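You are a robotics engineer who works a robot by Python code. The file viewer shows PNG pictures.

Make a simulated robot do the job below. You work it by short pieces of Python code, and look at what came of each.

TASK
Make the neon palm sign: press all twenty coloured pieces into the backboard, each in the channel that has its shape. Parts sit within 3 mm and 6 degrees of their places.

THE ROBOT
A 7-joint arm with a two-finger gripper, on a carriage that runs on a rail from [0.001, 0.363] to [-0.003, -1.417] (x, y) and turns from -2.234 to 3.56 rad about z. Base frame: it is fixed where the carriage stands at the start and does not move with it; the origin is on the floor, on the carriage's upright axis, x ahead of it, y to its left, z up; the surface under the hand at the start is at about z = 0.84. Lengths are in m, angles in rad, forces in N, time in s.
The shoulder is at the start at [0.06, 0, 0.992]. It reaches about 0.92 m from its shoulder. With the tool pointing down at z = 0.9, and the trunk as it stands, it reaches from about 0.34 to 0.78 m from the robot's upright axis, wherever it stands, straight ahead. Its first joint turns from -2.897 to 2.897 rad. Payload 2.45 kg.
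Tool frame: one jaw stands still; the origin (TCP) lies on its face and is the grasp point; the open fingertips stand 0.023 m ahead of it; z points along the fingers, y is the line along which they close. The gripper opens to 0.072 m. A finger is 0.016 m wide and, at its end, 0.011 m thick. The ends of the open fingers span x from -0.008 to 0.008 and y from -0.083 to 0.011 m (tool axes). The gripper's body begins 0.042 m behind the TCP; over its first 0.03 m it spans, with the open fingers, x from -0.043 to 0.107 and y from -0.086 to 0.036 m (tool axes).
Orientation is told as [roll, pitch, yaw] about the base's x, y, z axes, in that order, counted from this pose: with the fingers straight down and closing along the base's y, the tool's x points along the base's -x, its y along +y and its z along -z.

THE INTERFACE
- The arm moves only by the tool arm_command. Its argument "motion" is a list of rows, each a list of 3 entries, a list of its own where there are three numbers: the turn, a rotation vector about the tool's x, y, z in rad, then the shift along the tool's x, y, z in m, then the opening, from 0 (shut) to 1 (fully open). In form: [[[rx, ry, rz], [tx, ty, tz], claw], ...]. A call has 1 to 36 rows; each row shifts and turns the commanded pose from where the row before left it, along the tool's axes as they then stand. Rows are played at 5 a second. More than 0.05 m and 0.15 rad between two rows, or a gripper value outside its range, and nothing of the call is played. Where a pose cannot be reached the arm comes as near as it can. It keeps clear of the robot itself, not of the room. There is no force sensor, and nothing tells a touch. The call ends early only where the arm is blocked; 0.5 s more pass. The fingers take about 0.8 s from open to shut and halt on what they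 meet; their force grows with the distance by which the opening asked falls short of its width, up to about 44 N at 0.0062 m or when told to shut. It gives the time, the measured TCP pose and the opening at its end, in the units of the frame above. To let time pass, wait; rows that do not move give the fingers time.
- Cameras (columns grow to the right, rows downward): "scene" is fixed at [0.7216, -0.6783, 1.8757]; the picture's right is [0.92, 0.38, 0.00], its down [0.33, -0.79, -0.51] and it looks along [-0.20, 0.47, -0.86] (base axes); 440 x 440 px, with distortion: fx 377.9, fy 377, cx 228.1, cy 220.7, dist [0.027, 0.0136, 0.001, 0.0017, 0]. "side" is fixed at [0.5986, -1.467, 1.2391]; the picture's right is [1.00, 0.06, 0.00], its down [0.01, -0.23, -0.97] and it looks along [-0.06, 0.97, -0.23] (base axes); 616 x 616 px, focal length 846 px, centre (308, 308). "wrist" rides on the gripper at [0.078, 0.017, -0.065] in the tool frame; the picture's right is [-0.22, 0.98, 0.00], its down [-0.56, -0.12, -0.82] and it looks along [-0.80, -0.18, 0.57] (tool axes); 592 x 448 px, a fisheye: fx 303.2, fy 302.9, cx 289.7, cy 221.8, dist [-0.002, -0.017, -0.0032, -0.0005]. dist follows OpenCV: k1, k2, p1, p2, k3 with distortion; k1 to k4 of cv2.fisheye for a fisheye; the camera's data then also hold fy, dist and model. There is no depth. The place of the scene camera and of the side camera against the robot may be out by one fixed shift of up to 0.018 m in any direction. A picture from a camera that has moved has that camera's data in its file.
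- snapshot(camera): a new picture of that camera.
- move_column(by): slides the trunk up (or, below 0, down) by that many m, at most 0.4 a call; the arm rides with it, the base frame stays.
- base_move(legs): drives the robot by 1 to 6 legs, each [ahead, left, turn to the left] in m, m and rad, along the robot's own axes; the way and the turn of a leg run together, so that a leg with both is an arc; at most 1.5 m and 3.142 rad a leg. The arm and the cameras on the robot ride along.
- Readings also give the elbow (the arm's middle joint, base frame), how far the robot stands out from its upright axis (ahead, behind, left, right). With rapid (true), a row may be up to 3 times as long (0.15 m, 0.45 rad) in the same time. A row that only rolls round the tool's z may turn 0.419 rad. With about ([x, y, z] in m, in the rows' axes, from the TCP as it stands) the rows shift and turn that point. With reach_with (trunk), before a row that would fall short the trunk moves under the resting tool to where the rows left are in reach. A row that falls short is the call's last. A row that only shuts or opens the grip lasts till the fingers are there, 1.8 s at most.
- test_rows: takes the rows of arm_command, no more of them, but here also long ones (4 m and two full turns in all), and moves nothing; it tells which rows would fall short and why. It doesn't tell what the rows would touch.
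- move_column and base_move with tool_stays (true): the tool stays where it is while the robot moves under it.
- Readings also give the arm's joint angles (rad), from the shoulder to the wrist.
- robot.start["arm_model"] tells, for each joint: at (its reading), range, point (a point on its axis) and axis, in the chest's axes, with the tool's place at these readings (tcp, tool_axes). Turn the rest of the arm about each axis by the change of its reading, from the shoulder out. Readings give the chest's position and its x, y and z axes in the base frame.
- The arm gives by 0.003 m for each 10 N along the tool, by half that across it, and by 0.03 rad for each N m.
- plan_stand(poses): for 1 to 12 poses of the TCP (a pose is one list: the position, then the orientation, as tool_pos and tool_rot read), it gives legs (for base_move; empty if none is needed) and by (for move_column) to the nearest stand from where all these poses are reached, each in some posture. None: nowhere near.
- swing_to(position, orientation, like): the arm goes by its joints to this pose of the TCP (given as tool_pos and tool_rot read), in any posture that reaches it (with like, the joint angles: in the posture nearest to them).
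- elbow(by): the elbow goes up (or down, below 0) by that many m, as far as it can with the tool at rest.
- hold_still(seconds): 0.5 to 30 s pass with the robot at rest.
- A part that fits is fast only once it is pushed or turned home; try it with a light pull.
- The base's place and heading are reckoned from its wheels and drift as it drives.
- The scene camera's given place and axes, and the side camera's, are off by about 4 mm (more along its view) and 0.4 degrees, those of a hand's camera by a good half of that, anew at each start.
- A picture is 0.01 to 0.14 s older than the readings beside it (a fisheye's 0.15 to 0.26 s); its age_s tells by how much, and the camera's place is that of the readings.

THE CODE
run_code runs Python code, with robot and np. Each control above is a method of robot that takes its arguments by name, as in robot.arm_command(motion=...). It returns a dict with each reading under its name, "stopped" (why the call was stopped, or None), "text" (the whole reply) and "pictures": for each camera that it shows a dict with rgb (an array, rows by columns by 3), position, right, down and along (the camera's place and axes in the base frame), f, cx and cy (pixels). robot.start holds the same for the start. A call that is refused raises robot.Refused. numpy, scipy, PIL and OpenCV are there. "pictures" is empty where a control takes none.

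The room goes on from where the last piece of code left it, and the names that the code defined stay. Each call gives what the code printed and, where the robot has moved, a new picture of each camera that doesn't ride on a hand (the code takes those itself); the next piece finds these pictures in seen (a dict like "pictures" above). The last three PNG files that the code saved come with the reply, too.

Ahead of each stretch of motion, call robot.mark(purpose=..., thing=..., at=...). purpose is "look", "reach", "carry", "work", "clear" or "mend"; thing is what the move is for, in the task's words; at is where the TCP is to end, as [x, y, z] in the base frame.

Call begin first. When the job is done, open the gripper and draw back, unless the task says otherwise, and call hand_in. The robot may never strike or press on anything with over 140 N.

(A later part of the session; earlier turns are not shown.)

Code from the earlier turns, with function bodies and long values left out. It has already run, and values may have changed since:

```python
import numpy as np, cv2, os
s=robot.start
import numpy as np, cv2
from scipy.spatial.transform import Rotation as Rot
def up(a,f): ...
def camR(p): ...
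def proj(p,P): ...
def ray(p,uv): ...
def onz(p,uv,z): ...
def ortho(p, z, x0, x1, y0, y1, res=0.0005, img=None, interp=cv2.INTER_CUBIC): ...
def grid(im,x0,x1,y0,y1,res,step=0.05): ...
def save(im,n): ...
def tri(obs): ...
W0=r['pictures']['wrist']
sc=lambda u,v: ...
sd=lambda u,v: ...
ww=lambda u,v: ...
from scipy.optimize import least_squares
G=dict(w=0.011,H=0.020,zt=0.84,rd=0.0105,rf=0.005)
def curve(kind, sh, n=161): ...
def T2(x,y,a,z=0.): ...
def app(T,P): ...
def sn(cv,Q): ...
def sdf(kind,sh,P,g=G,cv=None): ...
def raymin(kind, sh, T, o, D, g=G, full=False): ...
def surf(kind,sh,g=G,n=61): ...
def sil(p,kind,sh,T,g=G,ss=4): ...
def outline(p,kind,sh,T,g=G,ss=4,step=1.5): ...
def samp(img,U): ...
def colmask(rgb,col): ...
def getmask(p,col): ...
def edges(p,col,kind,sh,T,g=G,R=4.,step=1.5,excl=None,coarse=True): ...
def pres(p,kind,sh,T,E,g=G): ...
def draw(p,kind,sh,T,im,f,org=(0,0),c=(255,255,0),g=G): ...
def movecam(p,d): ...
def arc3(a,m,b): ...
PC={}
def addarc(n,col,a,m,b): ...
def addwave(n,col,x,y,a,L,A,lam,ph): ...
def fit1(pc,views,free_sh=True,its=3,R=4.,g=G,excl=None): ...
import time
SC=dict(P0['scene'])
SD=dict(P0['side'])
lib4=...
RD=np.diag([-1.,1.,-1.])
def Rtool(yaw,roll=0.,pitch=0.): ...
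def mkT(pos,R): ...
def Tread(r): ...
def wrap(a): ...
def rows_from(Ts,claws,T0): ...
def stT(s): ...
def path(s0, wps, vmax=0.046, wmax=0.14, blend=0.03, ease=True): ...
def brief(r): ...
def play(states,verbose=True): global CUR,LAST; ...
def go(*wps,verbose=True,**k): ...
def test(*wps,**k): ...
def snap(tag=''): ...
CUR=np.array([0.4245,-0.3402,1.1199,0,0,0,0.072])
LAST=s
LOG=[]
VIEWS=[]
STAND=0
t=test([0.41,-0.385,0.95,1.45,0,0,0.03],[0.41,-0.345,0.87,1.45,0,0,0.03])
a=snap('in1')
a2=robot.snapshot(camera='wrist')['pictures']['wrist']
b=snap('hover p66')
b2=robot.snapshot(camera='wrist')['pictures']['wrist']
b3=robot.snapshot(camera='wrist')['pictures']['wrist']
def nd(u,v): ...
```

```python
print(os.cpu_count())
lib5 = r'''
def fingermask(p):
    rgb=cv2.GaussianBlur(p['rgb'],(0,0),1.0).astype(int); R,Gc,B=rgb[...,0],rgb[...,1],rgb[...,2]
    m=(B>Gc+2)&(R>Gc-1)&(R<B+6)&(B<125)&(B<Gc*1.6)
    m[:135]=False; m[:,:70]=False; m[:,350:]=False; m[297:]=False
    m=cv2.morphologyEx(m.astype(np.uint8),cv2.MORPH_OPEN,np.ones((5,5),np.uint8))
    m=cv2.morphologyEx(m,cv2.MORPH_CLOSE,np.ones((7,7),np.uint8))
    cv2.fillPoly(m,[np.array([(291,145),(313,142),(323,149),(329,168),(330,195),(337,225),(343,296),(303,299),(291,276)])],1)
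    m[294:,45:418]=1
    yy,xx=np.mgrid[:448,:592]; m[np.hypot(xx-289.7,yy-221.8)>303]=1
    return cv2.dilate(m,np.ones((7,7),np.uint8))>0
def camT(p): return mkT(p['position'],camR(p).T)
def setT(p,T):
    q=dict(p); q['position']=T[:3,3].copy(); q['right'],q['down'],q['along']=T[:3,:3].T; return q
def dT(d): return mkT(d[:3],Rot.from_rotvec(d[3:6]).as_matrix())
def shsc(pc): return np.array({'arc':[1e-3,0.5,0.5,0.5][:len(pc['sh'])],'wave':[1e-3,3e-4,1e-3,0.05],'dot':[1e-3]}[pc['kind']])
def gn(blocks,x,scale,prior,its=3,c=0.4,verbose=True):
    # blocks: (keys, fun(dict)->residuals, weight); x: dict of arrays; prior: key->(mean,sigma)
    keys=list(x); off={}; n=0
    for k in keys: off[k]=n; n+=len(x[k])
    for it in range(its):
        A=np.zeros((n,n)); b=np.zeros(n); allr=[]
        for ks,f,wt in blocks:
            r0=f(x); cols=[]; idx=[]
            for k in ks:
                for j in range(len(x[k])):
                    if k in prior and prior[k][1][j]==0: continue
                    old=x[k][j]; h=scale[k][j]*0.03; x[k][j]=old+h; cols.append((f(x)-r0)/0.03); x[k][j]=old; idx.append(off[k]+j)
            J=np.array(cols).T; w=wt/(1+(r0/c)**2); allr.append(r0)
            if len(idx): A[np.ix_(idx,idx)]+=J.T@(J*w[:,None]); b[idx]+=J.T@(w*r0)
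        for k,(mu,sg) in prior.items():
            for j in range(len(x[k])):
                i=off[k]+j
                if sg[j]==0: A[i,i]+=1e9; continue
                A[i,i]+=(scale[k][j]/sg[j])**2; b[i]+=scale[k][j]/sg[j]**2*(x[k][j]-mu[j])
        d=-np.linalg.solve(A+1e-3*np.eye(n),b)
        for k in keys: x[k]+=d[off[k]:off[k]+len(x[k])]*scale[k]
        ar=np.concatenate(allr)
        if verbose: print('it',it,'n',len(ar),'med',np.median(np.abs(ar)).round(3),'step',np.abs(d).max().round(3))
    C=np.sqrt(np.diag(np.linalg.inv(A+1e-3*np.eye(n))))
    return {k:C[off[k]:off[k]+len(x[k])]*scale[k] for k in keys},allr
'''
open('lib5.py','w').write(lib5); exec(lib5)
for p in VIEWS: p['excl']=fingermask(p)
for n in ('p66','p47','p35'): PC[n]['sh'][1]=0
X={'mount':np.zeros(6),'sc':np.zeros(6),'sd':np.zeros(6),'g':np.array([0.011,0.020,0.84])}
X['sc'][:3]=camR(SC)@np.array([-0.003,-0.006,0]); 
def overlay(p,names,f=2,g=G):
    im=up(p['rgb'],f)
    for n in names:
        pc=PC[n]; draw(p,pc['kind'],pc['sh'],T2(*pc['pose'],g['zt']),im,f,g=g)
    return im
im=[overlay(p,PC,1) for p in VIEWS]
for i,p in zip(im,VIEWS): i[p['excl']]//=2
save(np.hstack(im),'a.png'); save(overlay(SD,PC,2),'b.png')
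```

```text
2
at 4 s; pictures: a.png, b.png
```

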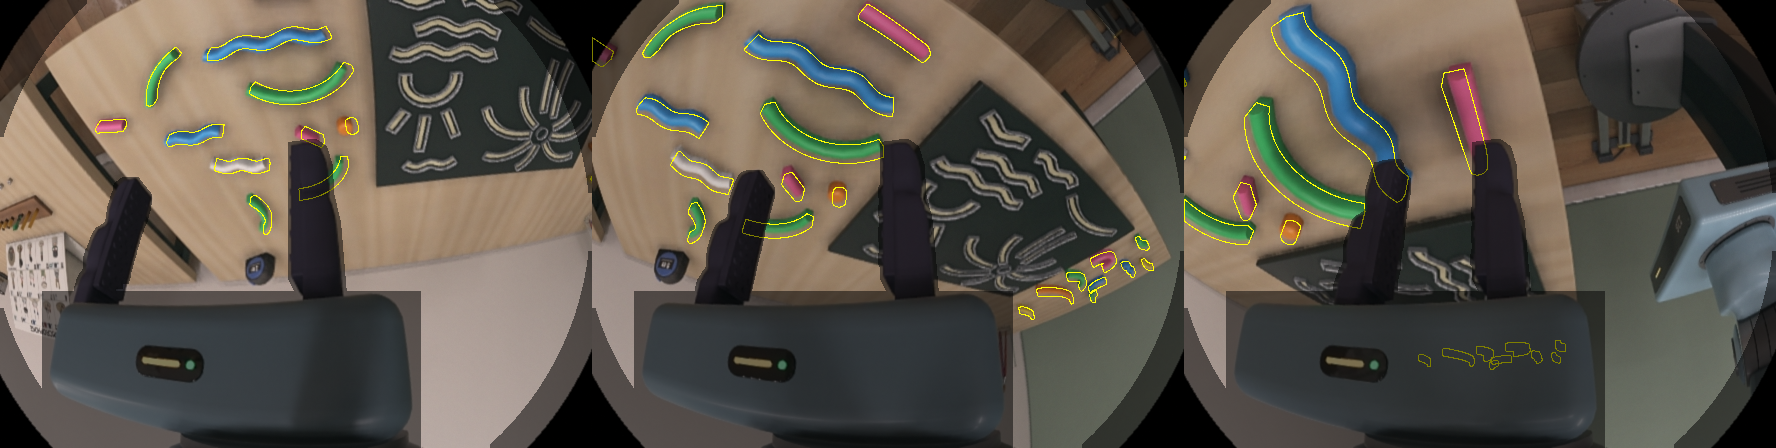

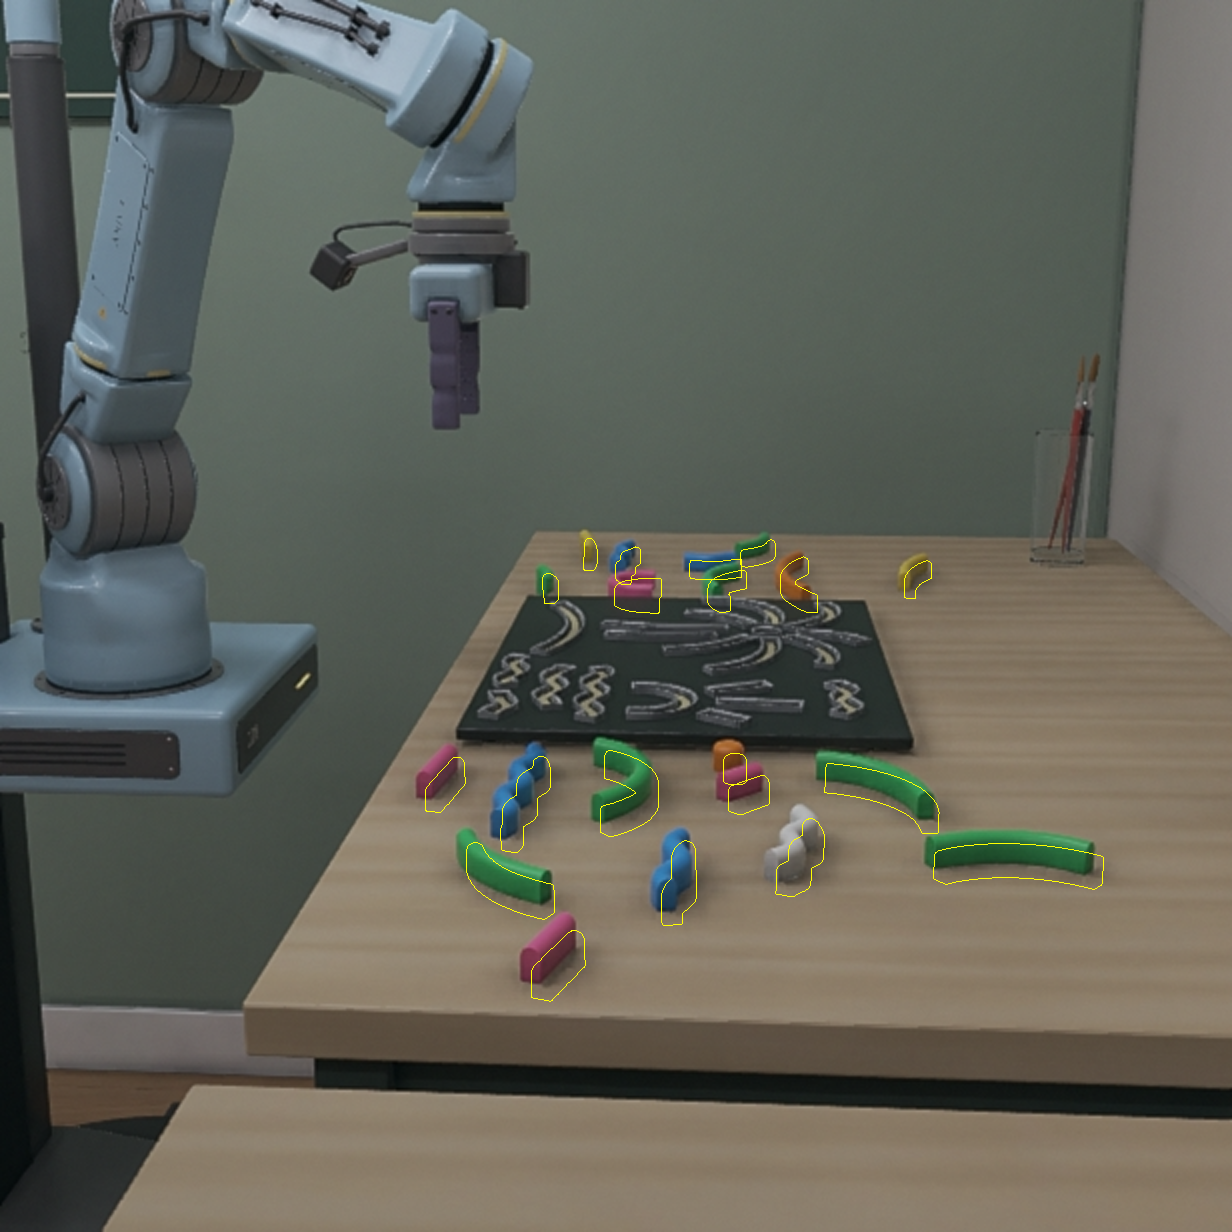

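```python
lib6 = r'''
CS=np.array([1e-3]*3+[2e-3]*3)
def gof(x): return dict(G,w=x['g'][0],H=x['g'][1],zt=x['g'][2])
def wcam(x,i):
    p=VIEWS[i]; T=camT(p)@dT(x['mount'])
    if 'v%d'%i in x: T=T@dT(x['v%d'%i])
    if p['stand']: T=T2(*x['st%d'%p['stand']])@T
    return setT(p,T)
def fcam(x,k): 
    p={'sc':SC,'sd':SD}[k]; return setT(p,camT(p)@dT(x[k]))
def piece_block(camf,ck,n,E,wt):
    pc=PC[n]
    def f(x):
        g=gof(x); return pres(camf(x),pc['kind'],x['s_'+n],T2(*x['p_'+n],g['zt']),E,g)
    return (ck+['g','p_'+n,'s_'+n],f,wt)
def prep(p):
    if 'fl' not in p: p['fl']=p['rgb'].astype(np.float32)
    for col in ('green','blue','pink','orange','yellow','white'): getmask(p,col)
'''
open('lib6.py','w').write(lib6); exec(lib6)
for p in VIEWS+[SC,SD]: prep(p)
SOUTH=['p66','p47','p35','g1','g2','g3','g4','dot','b146','b88','wh']
NORTH=[n for n in PC if n not in SOUTH]
X['sd'][:3]=[0.005,0.009,0]; X['sc'][:]=0
SCALE={'mount':CS,'sc':CS,'sd':CS,'g':np.array([1e-3]*3)}
PRI={'mount':(np.zeros(6),np.array([0.002]*3+[0.004]*3)),'sc':(np.zeros(6),np.array([0.012]*3+[0.007]*3)),'sd':(np.zeros(6),np.array([0.012]*3+[0.007]*3)),'g':(X['g'].copy(),np.array([0.002,0.002,0.01]))}
for n,pc in PC.items():
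    X['p_'+n]=pc['pose']; X['s_'+n]=pc['sh']; SCALE['p_'+n]=np.array([1e-3,1e-3,0.02]); SCALE['s_'+n]=shsc(pc)
    PRI['p_'+n]=(pc['pose'].copy(),np.array([0.02,0.02,0.2 if n!='dot' else 0])); PRI['s_'+n]=(pc['sh'].copy(),shsc(pc)*5)
for n in ('p66','p47','p35'): PRI['s_'+n][1][1]=0
for i in range(3):
    X['v%d'%i]=np.zeros(6); SCALE['v%d'%i]=CS; PRI['v%d'%i]=(np.zeros(6),np.array([0.0004]*3+[0.001]*3))
def build(R,step=2.5):
    B=[]; tags=[]; g=gof(X)
    cams=[(lambda x,i=i:wcam(x,i),['mount','v%d'%i],SOUTH+(NORTH if i==1 else []),'v%d'%i,3.) for i in range(3)]+[(lambda x:fcam(x,'sc'),['sc'],list(PC),'sc',1.),(lambda x:fcam(x,'sd'),['sd'],SOUTH+['y1','y2'],'sd',2.)]
    for cf,ck,names,tg,wt in cams:
        p=cf(X)
        for n in names:
            pc=PC[n]; E=edges(p,pc['col'],pc['kind'],X['s_'+n],T2(*X['p_'+n],g['zt']),g,R=R if n!='wh' else min(R,3),step=step if tg!='sc' and n in SOUTH else 1.,excl=p.get('excl'))
            if len(E)>6: B.append(piece_block(cf,ck,n,E,wt)); tags.append((tg,n))
    return B,tags
t0=time.time()
for R,c in ((8,2.),(5,1.),(3,0.4)):
    B,tags=build(R); sg,allr=gn(B,X,SCALE,PRI,its=2,c=c); print(time.time()-t0)
for k in ('mount','sc','sd','g','v0','v1','v2'): print(k,(X[k]*1000).round(2),(sg[k]*1000).round(2))
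print([(t,len(r),round(float(np.sqrt(np.mean(r**2))),2),round(float(np.median(r)),2)) for t,r in zip(tags,allr)])
for n in PC: print(n,X['p_'+n].round(4),X['s_'+n].round(4))
G=gof(X)
save(np.vstack([overlay(wcam(X,i),PC,2,G)[:600] for i in (1,2)]),'a.png'); save(overlay(fcam(X,'sd'),PC,3,G)[750:1500,550:1700],'b.png')
```

```text
it 0 n 3057 med 0.854 step 10.49
it 1 n 3057 med 0.383 step 4.559
6.929611444473267
it 0 n 3339 med 0.222 step 1.946
it 1 n 3339 med 0.199 step 4.001
13.587269306182861
it 0 n 3319 med 0.198 step 1.019
it 1 n 3319 med 0.187 step 1.339
18.426144123077393
mount [-1.43  3.01 -5.52  0.52  6.42 -0.93] [0.31 0.24 0.31 0.68 0.76 0.69]
sc [-2.97  5.59 -1.28  3.93  0.9  -0.99] [1.52 1.06 1.08 0.89 1.26 0.89]
sd [ 3.76 11.43  0.55  0.09  0.32 -1.34] [0.42 0.21 0.55 0.13 0.34 0.47]
g [ 11.52  19.84 838.51] [0.07 0.08 0.16]
v0 [ 1.36 -0.15 -1.33  1.14  2.98  0.33] [0.33 0.25 0.29 0.65 0.75 0.74]
v1 [-0.01  0.54  0.17 -2.43 -1.11 -1.11] [0.27 0.24 0.26 0.62 0.7  0.67]
v2 [-1.4  -0.27  0.94  1.32 -1.47  0.72] [0.28 0.24 0.28 0.7  0.76 0.72]
[(('v0', 'p47'), 26, 0.22, -0.15), (('v0', 'p35'), 17, 0.2, -0.03), (('v0', 'g1'), 89, 0.64, -0.22), (('v0', 'g2'), 18, 0.34, -0.18), (('v0', 'g3'), 36, 0.23, -0.08), (('v0', 'g4'), 47, 0.47, -0.17), (('v0', 'dot'), 21, 0.34, -0.18), (('v0', 'b146'), 85, 0.6, -0.05), (('v0', 'b88'), 40, 0.15, -0.11), (('v0', 'wh'), 52, 0.61, -0.17), (('v1', 'p66'), 57, 0.31, 0.03), (('v1', 'p35'), 24, 0.15, -0.09), (('v1', 'g1'), 104, 0.56, -0.02), (('v1', 'g2'), 40, 0.3, -0.14), (('v1', 'g3'), 38, 0.33, 0.01), (('v1', 'g4'), 63, 0.51, -0.11), (('v1', 'dot'), 25, 0.23, -0.08), (('v1', 'b146'), 115, 0.48, 0.04), (('v1', 'b88'), 58, 0.12, -0.03), (('v1', 'wh'), 55, 0.74, -0.26), (('v1', 'g5'), 58, 0.31, -0.05), (('v1', 'g6'), 42, 0.13, 0.01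), (('v1', 'g7'), 31, 0.37, -0.13), (('v1', 'sun'), 67, 0.32, -0.07), (('v1', 'isl'), 84, 0.21, -0.0), (('v1', 'y1'), 30, 0.32, -0.01), (('v1', 'y2'), 43, 0.26, -0.09), (('v1', 'b120'), 32, 0.39, -0.02), (('v1', 'b58'), 35, 0.18, 0.14), (('v2', 'p66'), 75, 0.22, 0.06), (('v2', 'p35'), 27, 0.16, 0.05), (('v2', 'g1'), 119, 0.71, -0.01), (('v2', 'g2'), 57, 0.21, -0.02), (('v2', 'dot'), 29, 0.22, 0.04), (('v2', 'b146'), 125, 0.42, 0.08), (('sc', 'p66'), 24, 0.41, -0.1), (('sc', 'p47'), 32, 0.83, -0.57), (('sc', 'p35'), 31, 0.81, -0.5), (('sc', 'g1'), 81, 0.46, -0.19), (('sc', 'g2'), 81, 0.48, -0.26), (('sc', 'g3'), 76, 0.49, -0.32), (('sc', 'g4'), 53, 0.61, -0.14), (('sc', 'g5'), 51, 0.33, -0.06), (('sc', 'g6'), 33, 0.35, -0.06), (('sc', 'g7'), 41, 0.22, 0.06), (('sc', 'sun'), 30, 0.58, -0.29), (('sc', 'isl'), 72, 0.52, -0.14), (('sc', 'y1'), 22, 0.49, -0.46), (('sc', 'y2'), 31, 0.42, -0.09), (('sc', 'dot'), 19, 0.64, -0.37), (('sc', 'b146'), 76, 0.86, -0.14), (('sc', 'b88'), 61, 0.73, -0.54), (('sc', 'wh'), 76, 0.48, -0.38), (('sc', 'b120'), 41, 0.19, -0.01), (('sc', 'b58'), 26, 0.15, 0.05), (('sd', 'p66'), 25, 0.33, -0.03), (('sd', 'p47'), 30, 0.22, 0.01), (('sd', 'p35'), 24, 0.28, 0.12), (('sd', 'g1'), 52, 0.37, -0.03), (('sd', 'g2'), 56, 0.38, -0.01), (('sd', 'g3'), 79, 0.25, -0.01), (('sd', 'g4'), 50, 0.21, -0.06), (('sd', 'dot'), 16, 0.49, 0.14), (('sd', 'b146'), 42, 0.56, 0.04), (('sd', 'b88'), 33, 0.26, 0.07), (('sd', 'wh'), 30, 0.6, 0.26), (('sd', 'y1'), 27, 0.58, -0.25), (('sd', 'y2'), 34, 0.46, -0.06)]
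p66 [ 0.4036 -0.3434 -1.692 ] [0.0634 0.    ]
p47 [ 0.5127 -0.632  -1.8692] [0.0483 0.    ]
p35 [ 0.6166 -0.3523 -2.3271] [0.0346 0.    ]
g1 [ 0.5496 -0.3481  1.6222] [ 0.1428 13.4234]
g2 [ 0.7207 -0.3397  2.244 ] [ 0.1153 12.5274]
g3 [ 0.7814 -0.4641  3.1102] [ 0.1023 12.2844]
g4 [ 0.4665 -0.5221 -0.8538] [ 0.091  10.1845]
g5 [ 0.5875  0.3151 -1.7269] [ 0.1288 10.683 ]
g6 [0.4133 0.3132 1.6862] [ 0.0656 13.3206]
g7 [0.6452 0.5213 1.1162] [ 0.0769 13.8659]
sun [ 0.4869  0.2857 -1.5703] [ 0.1261 28.4754]
isl [ 0.6661  0.3498 -1.5812] [0.2001 4.9145]
y1 [0.4417 0.5082 1.6709] [0.0997 2.1215]
y2 [ 0.8067  0.3824 -1.8566] [0.1126 4.6059]
dot [ 0.6086 -0.2971 -0.    ] [0.0106]
b146 [ 0.4647 -0.3756  1.5199] [ 0.1403  0.0046  0.0569 -1.4187]
b88 [ 0.5767 -0.5149  1.4995] [ 0.0846  0.0045  0.0564 -1.5477]
wh [ 0.6503 -0.4679  1.3352] [0.0873 0.0039 0.0441 1.5565]
b120 [0.4853 0.4431 1.5248] [ 0.1187  0.0045  0.0567 -1.6404]
b58 [0.5893 0.4232 0.191 ] [ 0.0572  0.0042  0.057  -1.4111]
at 4 s; pictures: a.png, b.png
```

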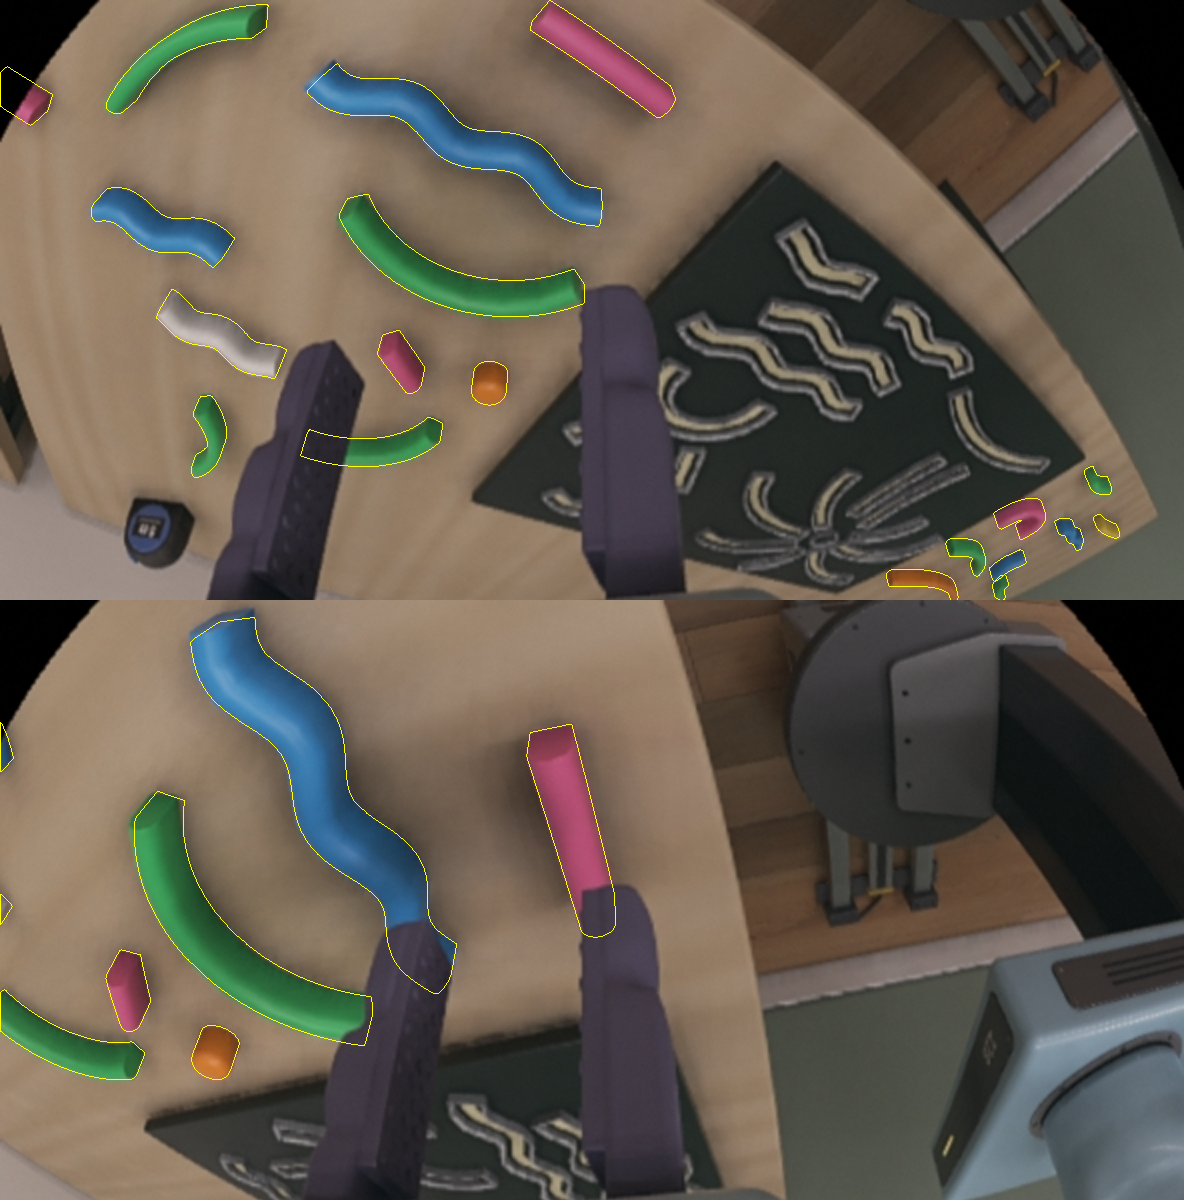

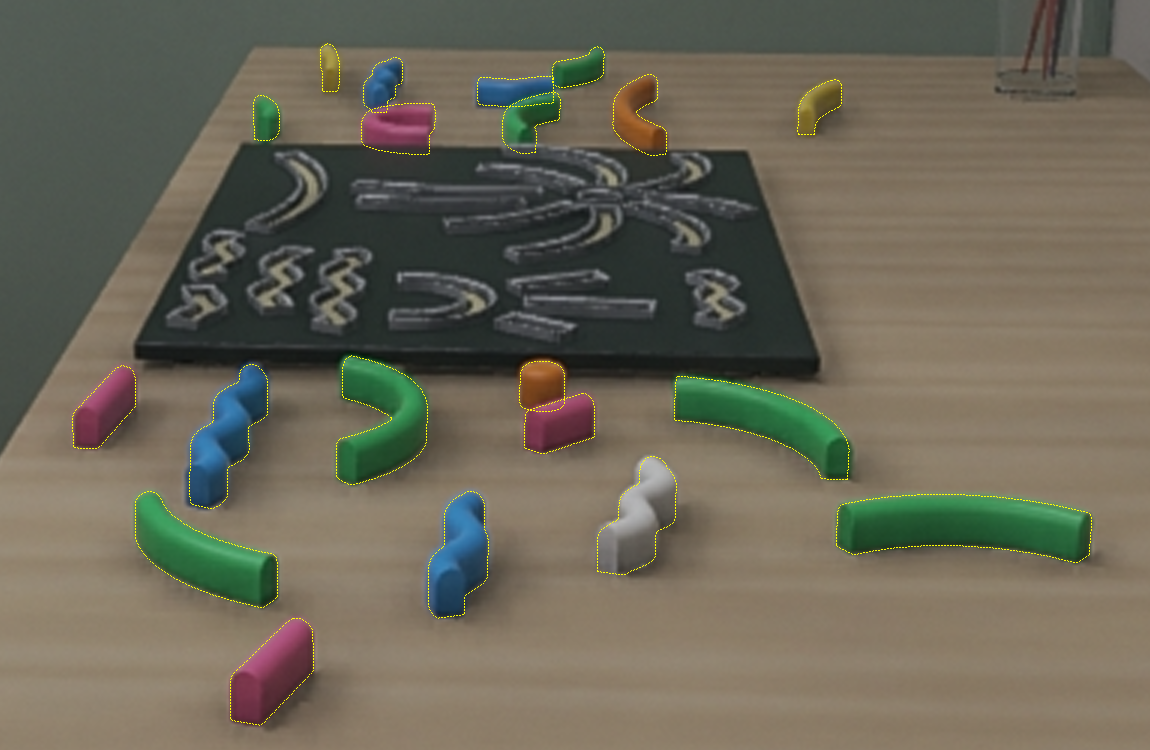

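```python
Ms=[np.linalg.inv(Tread(p['read']))@camT(p) for p in VIEWS]
M0=mkT(np.mean([m[:3,3] for m in Ms],0),Rot.from_matrix([m[:3,:3] for m in Ms]).mean().as_matrix()); print(M0)
def fingerlines(p,M,im,f,org,c,w):
    q=setT(p,M)
    for y0,y1 in ((0,0.011),(-w,-w-0.011)):
        for A,B in [((0.008,y0,0.023),(0.008,y0,-0.035)),((-0.008,y0,0.023),(-0.008,y0,-0.035)),((0.008,y0,0.023),(-0.008,y0,0.023)),((0.008,y0,0.023),(0.008,y1,0.023))]:
            for u in proj(q,np.linspace(A,B,60)): cv2.circle(im,tuple(np.round(((u-org)+0.5)*f-0.5).astype(int)),0,c,-1)
ims=[]
for p,w in zip(VIEWS,(0.072,0.05,0.0303)):
    im=up(np.clip(p['rgb'][130:230,90:350].astype(float)*1.6,0,255).astype(np.uint8),5)
    fingerlines(p,M0,im,5,(90,130),(255,255,0),w); fingerlines(p,M0@dT(X['mount']),im,5,(90,130),(0,255,255),w); ims.append(im)
save(np.vstack(ims),'a.png')
```

```text
[[-2.17397293e-01 -5.59434758e-01 -7.99856967e-01  7.69179853e-02]
 [ 9.76082978e-01 -1.25154377e-01 -1.77759393e-01  1.81127306e-02]
 [-6.60817112e-04 -8.19371182e-01  5.73262967e-01 -6.33120256e-02]
 [ 0.00000000e+00  0.00000000e+00  0.00000000e+00  1.00000000e+00]]
at 4 s; pictures: a.png
```

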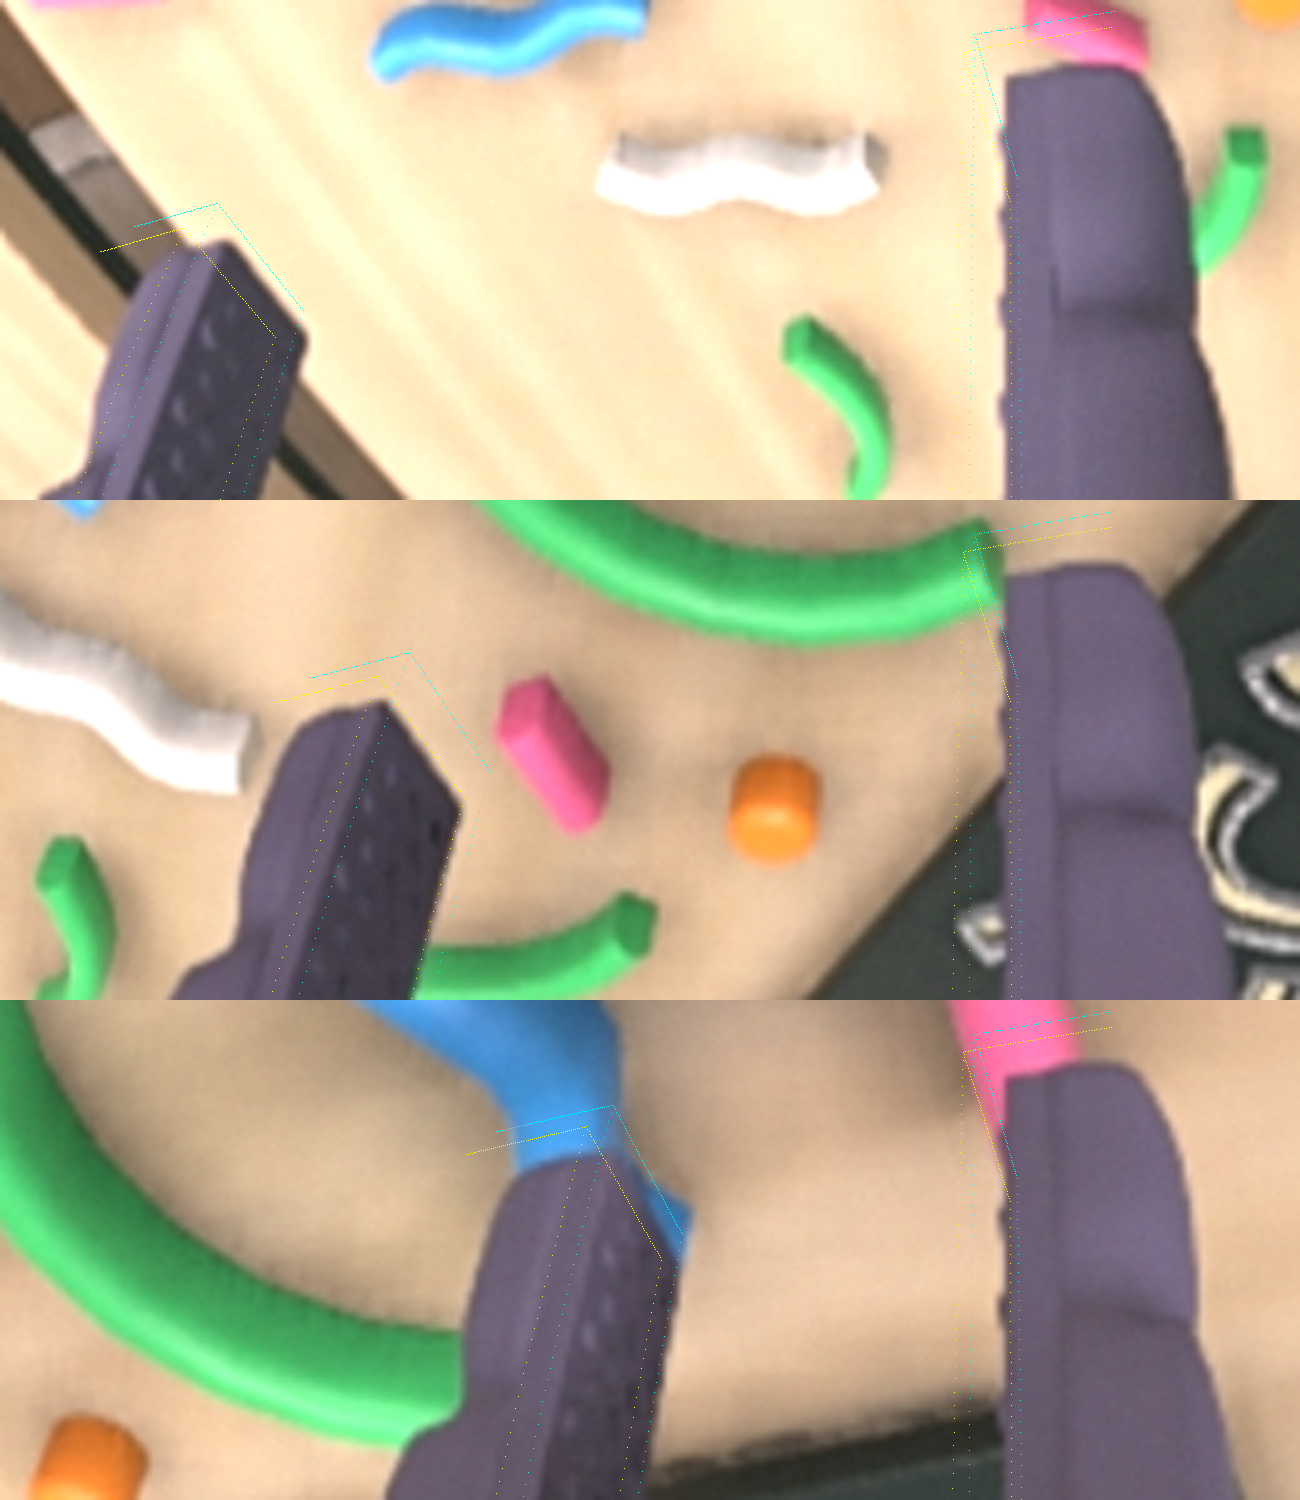

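```python
f5=lambda u,v:np.array([(u+0.5)/5-0.5+90,(v+0.5)/5-0.5+130])
pts={'fix':f5(1005,78),'n72':f5(228,240),'f72':f5(307,340),'n50':f5(385,202),'f50':f5(463,305),'n30':f5(605,152),'f30':f5(683,255)}
for M in (M0,M0@dT(X['mount'])):
    q=setT(W0,M); print(M[:3,3])
    for k,u in pts.items(): print(k,(onz(q,u,0.023)*1000).round(1),end='; ')
    print()
save(np.hstack([up(np.clip(p['rgb'][135:310,70:350].astype(float)*1.8,0,255).astype(np.uint8),3) for p in (VIEWS[0],VIEWS[2])]),'a.png')
S=seen['side']['rgb']; save(up(S[270:400,150:280],9),'b.png')
```

```text
[ 0.07691799  0.01811273 -0.06331203]
fix [ 4.8  2.5 23. ]; n72 [  5.2 -68.5  23. ]; f72 [ -9.4 -68.9  23. ]; n50 [  5. -51.  23.]; f50 [ -8.9 -50.6  23. ]; n30 [  5.  -29.9  23. ]; f30 [ -7.9 -28.3  23. ]; 
[ 0.07996231  0.01732349 -0.06894076]
fix [ 3.1  1.4 23. ]; n72 [  3.3 -74.   23. ]; f72 [-12.2 -74.3  23. ]; n50 [  3.1 -55.4  23. ]; f50 [-11.7 -54.9  23. ]; n30 [  3.2 -33.   23. ]; f30 [-10.6 -31.2  23. ];
at 4 s; pictures: a.png, b.png
```

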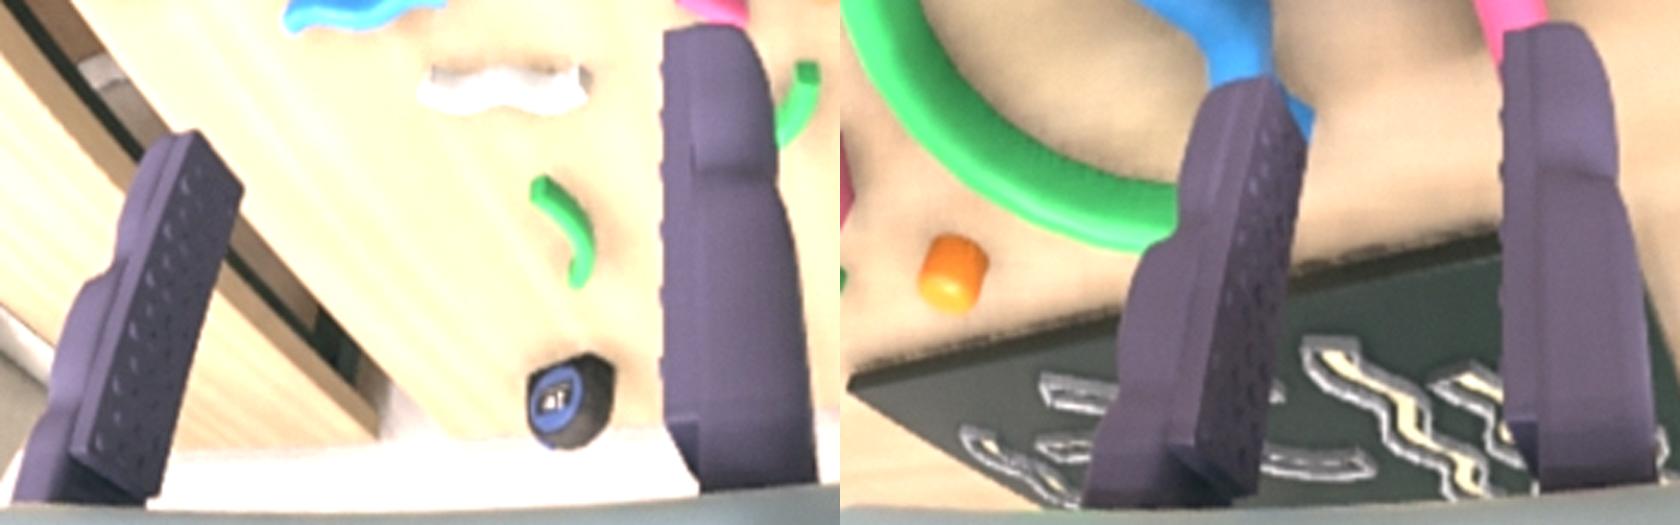

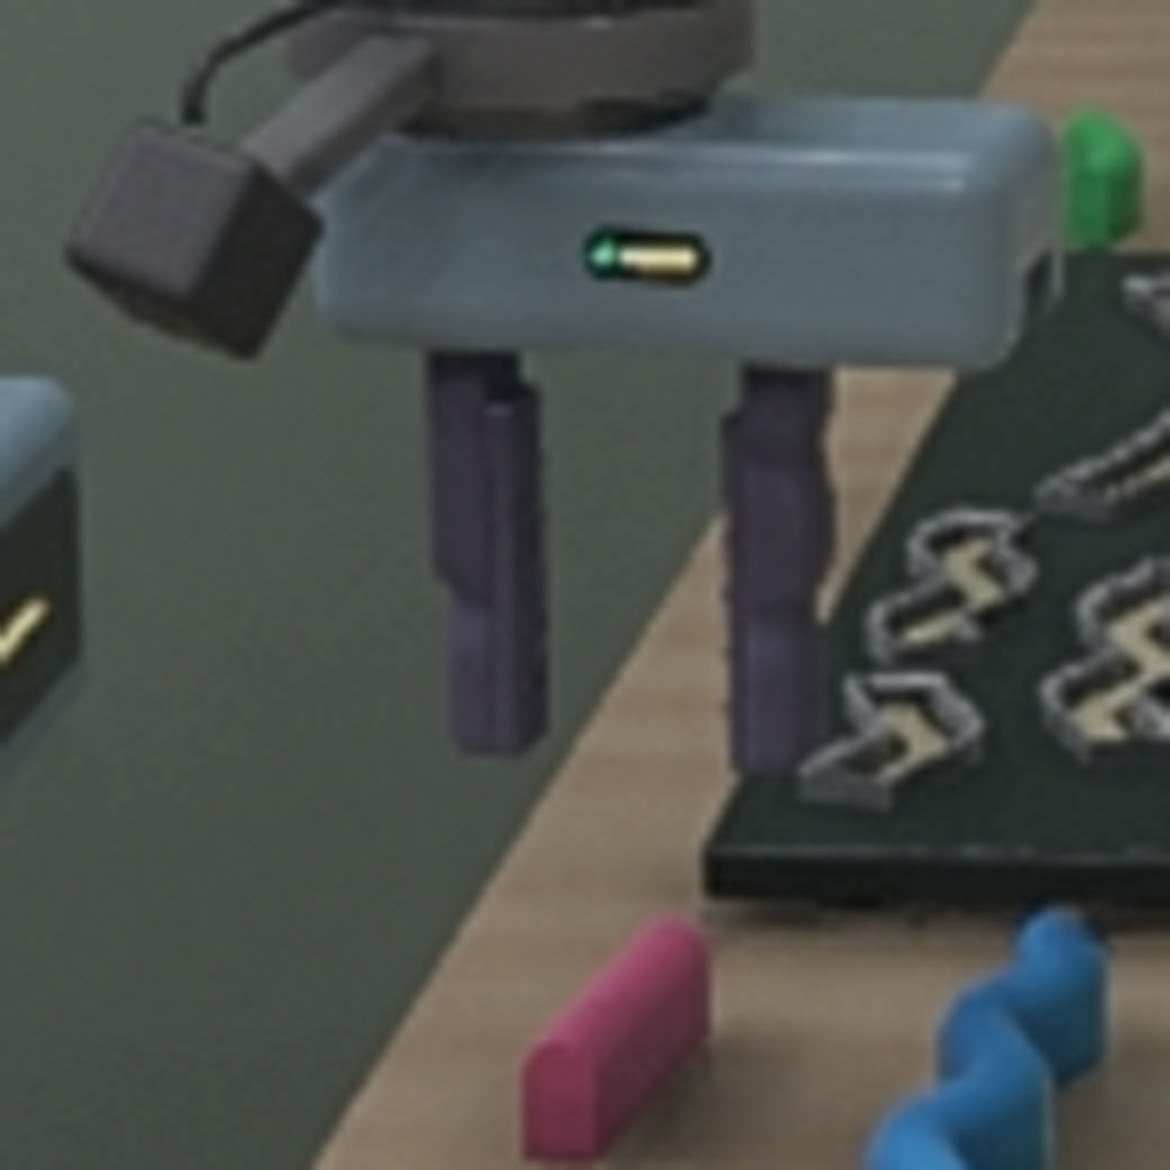

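```python
r=robot.hold_still(seconds=0.5); LAST=r; print(brief(r))
b4=snap('hover p66 settled'); print(b4['position'],b['position'],b4['age_s'],b4['along'],b['along'])
save(up(nd(b['rgb'],b4['rgb']),2),'a.png')
```

```text
t 4.5 pos [0.3937, -0.3632, 0.9246] rot [0.001, 0.001, 1.447] w 0.0308 q [1.056, 0.569, 0.318, 1.847, -0.482, 0.89, -2.288] stop None
[ 0.3672 -0.4371  0.9884] [ 0.3668 -0.4371  0.9889] 0.229 [ 0.2759  0.7706 -0.5746] [ 0.2749  0.7709 -0.5746]
at 4 s; pictures: scene, side, a.png
```

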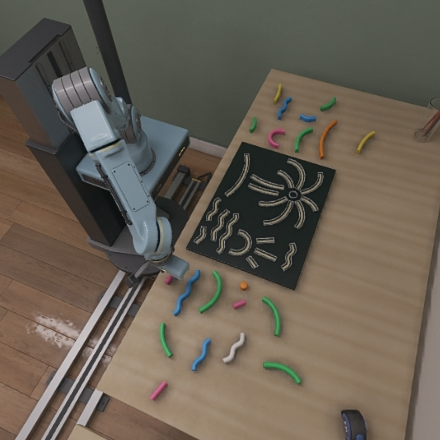

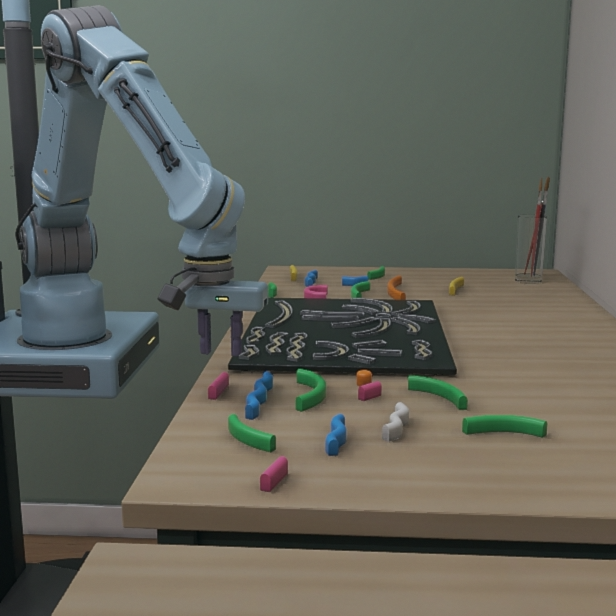

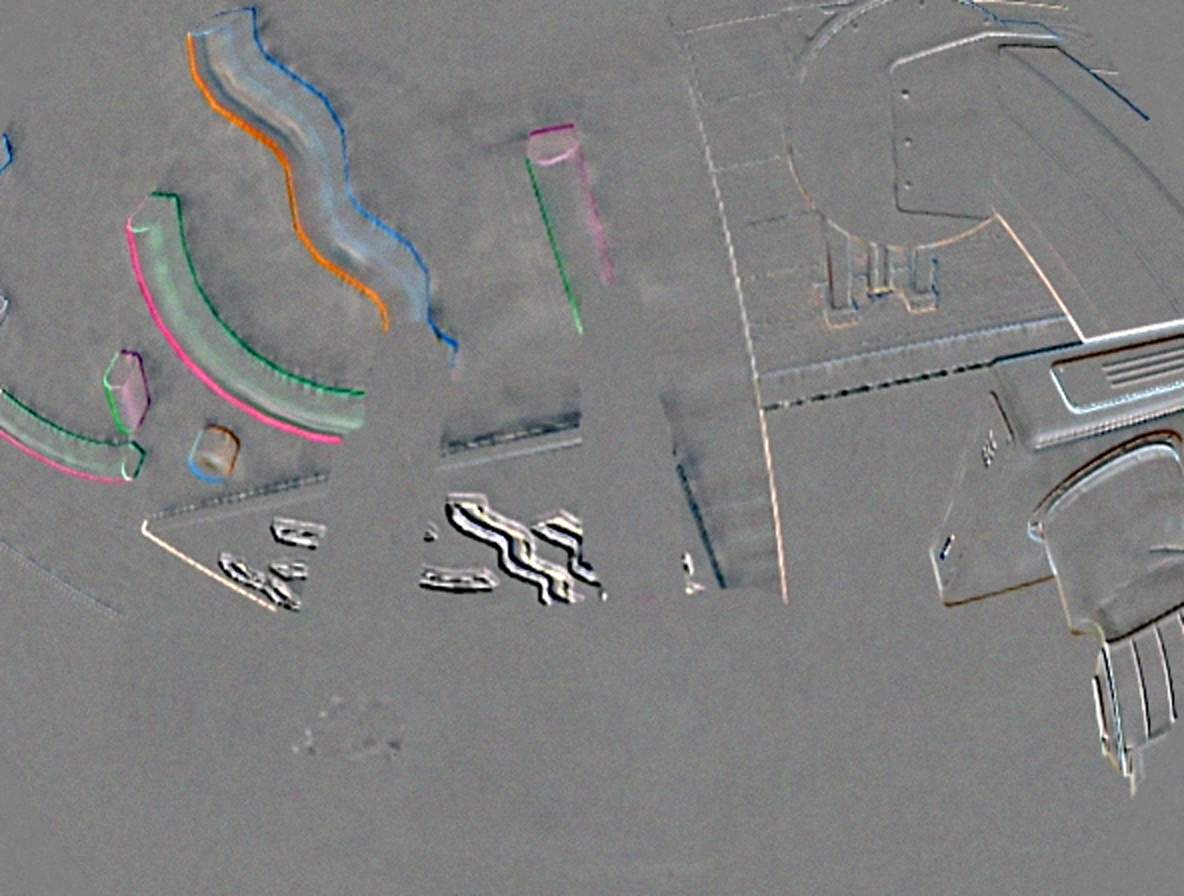

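```python
b4['excl']=fingermask(b4); prep(b4)
X['v3']=np.zeros(6); SCALE['v3']=CS
for i in (0,3): PRI['v%d'%i]=(np.zeros(6),np.array([0.0004]*3+[0.001]*3))
for i in (1,2): PRI['v%d'%i]=(np.zeros(6),np.array([0.003]*3+[0.01]*3))
for n in ['g1','g2','g3','g4','g5','g6','g7','isl','y1','y2']:
    X['s_'+n]=np.r_[X['s_'+n][:2],0,0]; PC[n]['sh']=X['s_'+n]; SCALE['s_'+n]=shsc(PC[n]); PRI['s_'+n]=(X['s_'+n].copy(),np.array([0.005,2.5,2,2]))
X['s_b146'][0]=0.143; X['p_b146'][1]-=0.001; X['s_b146'][3]=-np.pi/2
X['bias']=np.zeros(3); SCALE['bias']=np.ones(3)*0.1; PRI['bias']=(np.zeros(3),np.ones(3)*0.3)
X['intr']=np.zeros(3); SCALE['intr']=np.ones(3); PRI['intr']=(np.zeros(3),np.array([0.5,0.5,0.5]))
X['fing']=np.array([0.0074,0.0017,0.023]); SCALE['fing']=np.ones(3)*1e-3; PRI['fing']=(X['fing'].copy(),np.array([0.001,0.002,0.0005]))
X['M']=np.zeros(6); SCALE['M']=CS; PRI['M']=(np.zeros(6),np.array([0.0004]*3+[0.001]*3))
def intr(p,x):
    p['f']=303.2+x['intr'][0]; p['fy']=302.9+x['intr'][0]; p['cx']=289.7+x['intr'][1]; p['cy']=221.8+x['intr'][2]; return p
def wcam(x,i):
    p=VIEWS[i]; T=camT(p)@dT(x['mount'])
    if 'v%d'%i in x: T=T@dT(x['v%d'%i])
    if p['stand']: T=T2(*x['st%d'%p['stand']])@T
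    return intr(setT(p,T),x)
def piece_block(camf,ck,n,E,wt,bi=0):
    pc=PC[n]
    def f(x):
        g=gof(x); return pres(camf(x),pc['kind'],x['s_'+n],T2(*x['p_'+n],g['zt']),E,g)-x['bias'][bi]
    return (ck+['g','p_'+n,'s_'+n,'bias'],f,wt)
def fingblock(x):
    q=intr(setT(W0,M0@dT(x['M'])@dT(x['mount'])),x); a_,e,z=x['fing']
    P=[(a_,e,z),(a_,-0.0718-e,z),(-a_,-0.0718-e,z),(a_,-0.0308-e,z),(-a_,-0.0308-e,z)]
    return (proj(q,np.array(P))-np.array([pts[k] for k in ('fix','n72','f72','n30','f30')])).ravel()
def build(R,step=2.5):
    B=[]; tags=[]; g=gof(X)
    cams=[(lambda x,i=i:wcam(x,i),['mount','intr','v%d'%i],SOUTH+(NORTH if i==1 else []),'v%d'%i,3.,0) for i in (0,1,3)]+[(lambda x:fcam(x,'sc'),['sc'],list(PC),'sc',1.,1),(lambda x:fcam(x,'sd'),['sd'],SOUTH+['y1','y2'],'sd',2.,2)]
    for cf,ck,names,tg,wt,bi in cams:
        p=cf(X)
        for n in names:
            pc=PC[n]; E=edges(p,pc['col'],pc['kind'],X['s_'+n],T2(*X['p_'+n],g['zt']),g,R=R if n!='wh' else min(R,3),step=step if tg!='sc' and n in SOUTH else 1.,excl=p.get('excl'))
            if len(E)>6: B.append(piece_block(cf,ck,n,E,wt,bi)); tags.append((tg,n))
    return B,tags
t0=time.time()
for R,c in ((6,1.5),(4,0.6),(3,0.4)):
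    B,tags=build(R); B.append((['M','mount','intr','fing'],fingblock,2.)); tags.append('fing'); sg,allr=gn(B,X,SCALE,PRI,its=2,c=c); print(time.time()-t0)
for k in ('mount','M','fing','sc','sd','g','v0','v1','v3'): print(k,(X[k]*1000).round(2),(sg[k]*1000).round(2))
print(X['intr'],X['bias'],allr[-1].round(2))
print([(t,len(r),round(float(np.sqrt(np.mean(r**2))),2)) for t,r in zip(tags,allr)])
for n in PC: print(n,X['p_'+n].round(4),X['s_'+n].round(4))
G=gof(X)
```

```text
it 0 n 3336 med 0.215 step 7.581
it 1 n 3336 med 0.169 step 2.502
8.462855100631714
it 0 n 3374 med 0.16 step 1.246
it 1 n 3374 med 0.154 step 1.242
16.426116943359375
it 0 n 3376 med 0.154 step 1.141
it 1 n 3376 med 0.151 step 0.883
24.85875678062439
mount [-2.1   2.34 -6.11  1.61  9.55 -0.92] [0.31 0.27 0.38 0.8  0.97 0.86]
M [-0.25 -0.52 -0.16  0.41 -0.23  0.09] [0.3  0.34 0.39 0.99 0.98 1.  ]
fing [ 6.96  1.45 22.48] [0.53 0.24 0.44]
sc [-3.29  9.51  0.09  5.97  1.14 -1.3 ] [1.32 0.87 0.97 0.73 1.12 0.79]
sd [ 3.64 10.65  0.4  -0.02  0.35 -1.57] [0.37 0.18 0.49 0.12 0.31 0.43]
g [ 11.85  20.23 839.31] [0.08 0.1  0.14]
v0 [ 1.06  0.66 -0.9  -0.79  1.35  0.56] [0.33 0.27 0.31 0.75 0.81 0.8 ]
v1 [ 0.09  1.05  0.42 -4.24 -3.96 -1.93] [0.33 0.28 0.33 0.77 0.99 0.87]
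v3 [-0.9  -0.07  0.8   0.49 -0.48 -0.69] [0.29 0.27 0.31 0.76 0.82 0.8 ]
[-0.26355796  0.27595489 -0.21581125] [-0.22845715 -0.39603836 -0.14444126] [-0.12 -2.15 -1.37 -1.22 -2.4  -3.    0.05 -1.89 -3.51 -0.62]
[(('v0', 'p47'), 25, 0.16), (('v0', 'p35'), 15, 0.14), (('v0', 'g1'), 92, 0.23), (('v0', 'g2'), 18, 0.28), (('v0', 'g3'), 36, 0.17), (('v0', 'g4'), 46, 0.47), (('v0', 'dot'), 22, 0.22), (('v0', 'b146'), 87, 0.38), (('v0', 'b88'), 43, 0.13), (('v0', 'wh'), 51, 0.45), (('v1', 'p66'), 58, 0.38), (('v1', 'p35'), 26, 0.14), (('v1', 'g1'), 104, 0.18), (('v1', 'g2'), 40, 0.14), (('v1', 'g3'), 39, 0.25), (('v1', 'g4'), 65, 0.49), (('v1', 'dot'), 25, 0.22), (('v1', 'b146'), 121, 0.14), (('v1', 'b88'), 58, 0.11), (('v1', 'wh'), 53, 0.44), (('v1', 'g5'), 58, 0.24), (('v1', 'g6'), 43, 0.18), (('v1', 'g7'), 32, 0.3), (('v1', 'sun'), 69, 0.27), (('v1', 'isl'), 86, 0.25), (('v1', 'y1'), 30, 0.26), (('v1', 'y2'), 42, 0.22), (('v1', 'b120'), 33, 0.37), (('v1', 'b58'), 35, 0.3), (('v3', 'p66'), 74, 0.17), (('v3', 'p35'), 23, 0.14), (('v3', 'g1'), 123, 0.18), (('v3', 'g2'), 57, 0.15), (('v3', 'dot'), 30, 0.19), (('v3', 'b146'), 121, 0.33), (('sc', 'p66'), 26, 0.4), (('sc', 'p47'), 34, 0.58), (('sc', 'p35'), 33, 0.54), (('sc', 'g1'), 75, 0.29), (('sc', 'g2'), 83, 0.32), (('sc', 'g3'), 80, 0.33), (('sc', 'g4'), 55, 0.38), (('sc', 'g5'), 55, 0.43), (('sc', 'g6'), 32, 0.46), (('sc', 'g7'), 42, 0.52), (('sc', 'sun'), 33, 0.66), (('sc', 'isl'), 71, 0.33), (('sc', 'y1'), 21, 0.34), (('sc', 'y2'), 32, 0.44), (('sc', 'dot'), 20, 0.49), (('sc', 'b146'), 82, 0.49), (('sc', 'b88'), 63, 0.41), (('sc', 'wh'), 76, 0.27), (('sc', 'b120'), 41, 0.37), (('sc', 'b58'), 28, 0.39), (('sd', 'p66'), 25, 0.34), (('sd', 'p47'), 30, 0.23), (('sd', 'p35'), 26, 0.24), (('sd', 'g1'), 53, 0.22), (('sd', 'g2'), 58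, 0.23), (('sd', 'g3'), 79, 0.2), (('sd', 'g4'), 52, 0.19), (('sd', 'dot'), 15, 0.39), (('sd', 'b146'), 44, 0.22), (('sd', 'b88'), 33, 0.25), (('sd', 'wh'), 27, 0.65), (('sd', 'y1'), 28, 0.55), (('sd', 'y2'), 34, 0.42), ('fing', 10, 1.98)]
p66 [ 0.4037 -0.3441 -1.6926] [0.0634 0.    ]
p47 [ 0.5127 -0.6327 -1.869 ] [0.0486 0.    ]
p35 [ 0.6165 -0.3532 -2.3253] [0.0351 0.    ]
g1 [ 0.5497 -0.349   1.6535] [ 0.1427 13.2079  5.7012 -1.6429]
g2 [ 0.7203 -0.3405  2.2592] [ 1.16100e-01  1.22104e+01  3.22000e+00 -1.90000e-03]
g3 [ 0.7813 -0.4648  3.1077] [ 0.1029 12.3317 -1.5558  0.0143]
g4 [ 0.4664 -0.5228 -0.8618] [ 0.0914 10.0955 -2.1483 -0.1073]
g5 [ 0.5868  0.3136 -1.7276] [ 0.1298 10.9728 -1.2073 -0.418 ]
g6 [0.4138 0.3118 1.6854] [ 0.0678 14.6738 -0.1899 -0.1902]
g7 [0.6453 0.5188 1.1127] [ 0.0792 14.8822 -0.0172 -0.186 ]
sun [ 0.4866  0.2852 -1.5698] [ 0.1285 28.3495]
isl [ 0.6661  0.3489 -1.5745] [ 0.2004  4.9969  0.4113 -0.0623]
y1 [0.4418 0.5078 1.6741] [0.1024 2.2561 0.1306 0.0959]
y2 [ 0.8066  0.3808 -1.8553] [ 0.1148  4.49   -0.2277  0.4904]
dot [ 0.6085 -0.2981 -0.    ] [0.0108]
b146 [ 0.4646 -0.3773  1.5193] [ 0.1424  0.0046  0.0568 -1.5289]
b88 [ 0.5767 -0.5157  1.4996] [ 0.0851  0.0045  0.0567 -1.5467]
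wh [ 0.65   -0.4699  1.3331] [0.0854 0.004  0.0442 1.3769]
b120 [0.4852 0.4419 1.5235] [ 0.1189  0.0052  0.0569 -1.6494]
b58 [0.5896 0.4223 0.2237] [ 0.06    0.0044  0.0559 -1.4132]
at 4 s; pictures: none, as the robot has not moved
```

```python
Mb=M0@dT(X['M'])@dT(X['mount']); print('BA',Mb[:3,3])
def ff(x):
    M=Mb.copy(); M[:3,3]=x[:3]; q=intr(setT(W0,M),X); a_,e=x[3:5]; z=0.023
    P=[(a_,e,z),(a_,-0.0718-e,z),(-a_,-0.0718-e,z),(a_,-0.0308-e,z),(-a_,-0.0308-e,z)]
    return (proj(q,np.array(P))-np.array([pts[k] for k in ('fix','n72','f72','n30','f30')])).ravel()
o=least_squares(ff,np.r_[Mb[:3,3],0.007,0.0015],x_scale=1e-3); print(o.x,o.fun.round(2))
Mc=Mb.copy(); Mc[:3,3]=o.x[:3]
for i in (0,3):
    Tt=camT(wcam(X,i))@np.linalg.inv(Mc); print(Tt[:3,3].round(4),Rot.from_matrix(Tt[:3,:3]@RD).as_euler('xyz').round(4),VIEWS[i]['read']['tool_pos'],VIEWS[i]['read']['tool_rot'],VIEWS[i]['cur'])
ims=[]
for p,w in ((VIEWS[0],0.0718),(VIEWS[3],0.0308)):
    im=up(np.clip(p['rgb'][135:205,110:330].astype(float)*1.4,0,255).astype(np.uint8),7)
    q=intr(setT(p,Mc),X); a_,e=o.x[3:5]
    for P in [(a_,e,0.023),(a_,-w-e,0.023),(-a_,-w-e,0.023)]+[(a_,e,z) for z in (0.018,0.013,0.008)]+[(s_*a_,-w-e,z) for z in (0.018,0.013) for s_ in (1,-1)]:
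        u=proj(q,np.array(P)); cv2.circle(im,tuple(np.round(((u-(110,135))+0.5)*7-0.5).astype(int)),2,(255,255,0),-1)
    ims.append(im)
save(np.vstack(ims),'a.png')
```

```text
BA [ 0.08142104  0.01670892 -0.06840089]
[ 0.08278544  0.01662375 -0.06759986  0.00728599  0.0011707 ] [-0.05 -0.32  0.04 -0.04 -0.25 -0.95  1.58 -0.47 -1.46  1.79]
[ 0.4267 -0.3384  1.1225] [ 0.0008 -0.0025  0.0011] [0.4245, -0.3402, 1.1199] [-0.001, 0.0, -0.002] [ 0.4245 -0.3402  1.1199  0.      0.      0.      0.072 ]
[ 0.3958 -0.361   0.9256] [-0.002   0.0022  1.4471] [0.3937, -0.3632, 0.9246] [0.001, 0.001, 1.447] [ 0.395 -0.365  0.925  1.45   0.     0.     0.03 ]
at 4 s; pictures: a.png
```

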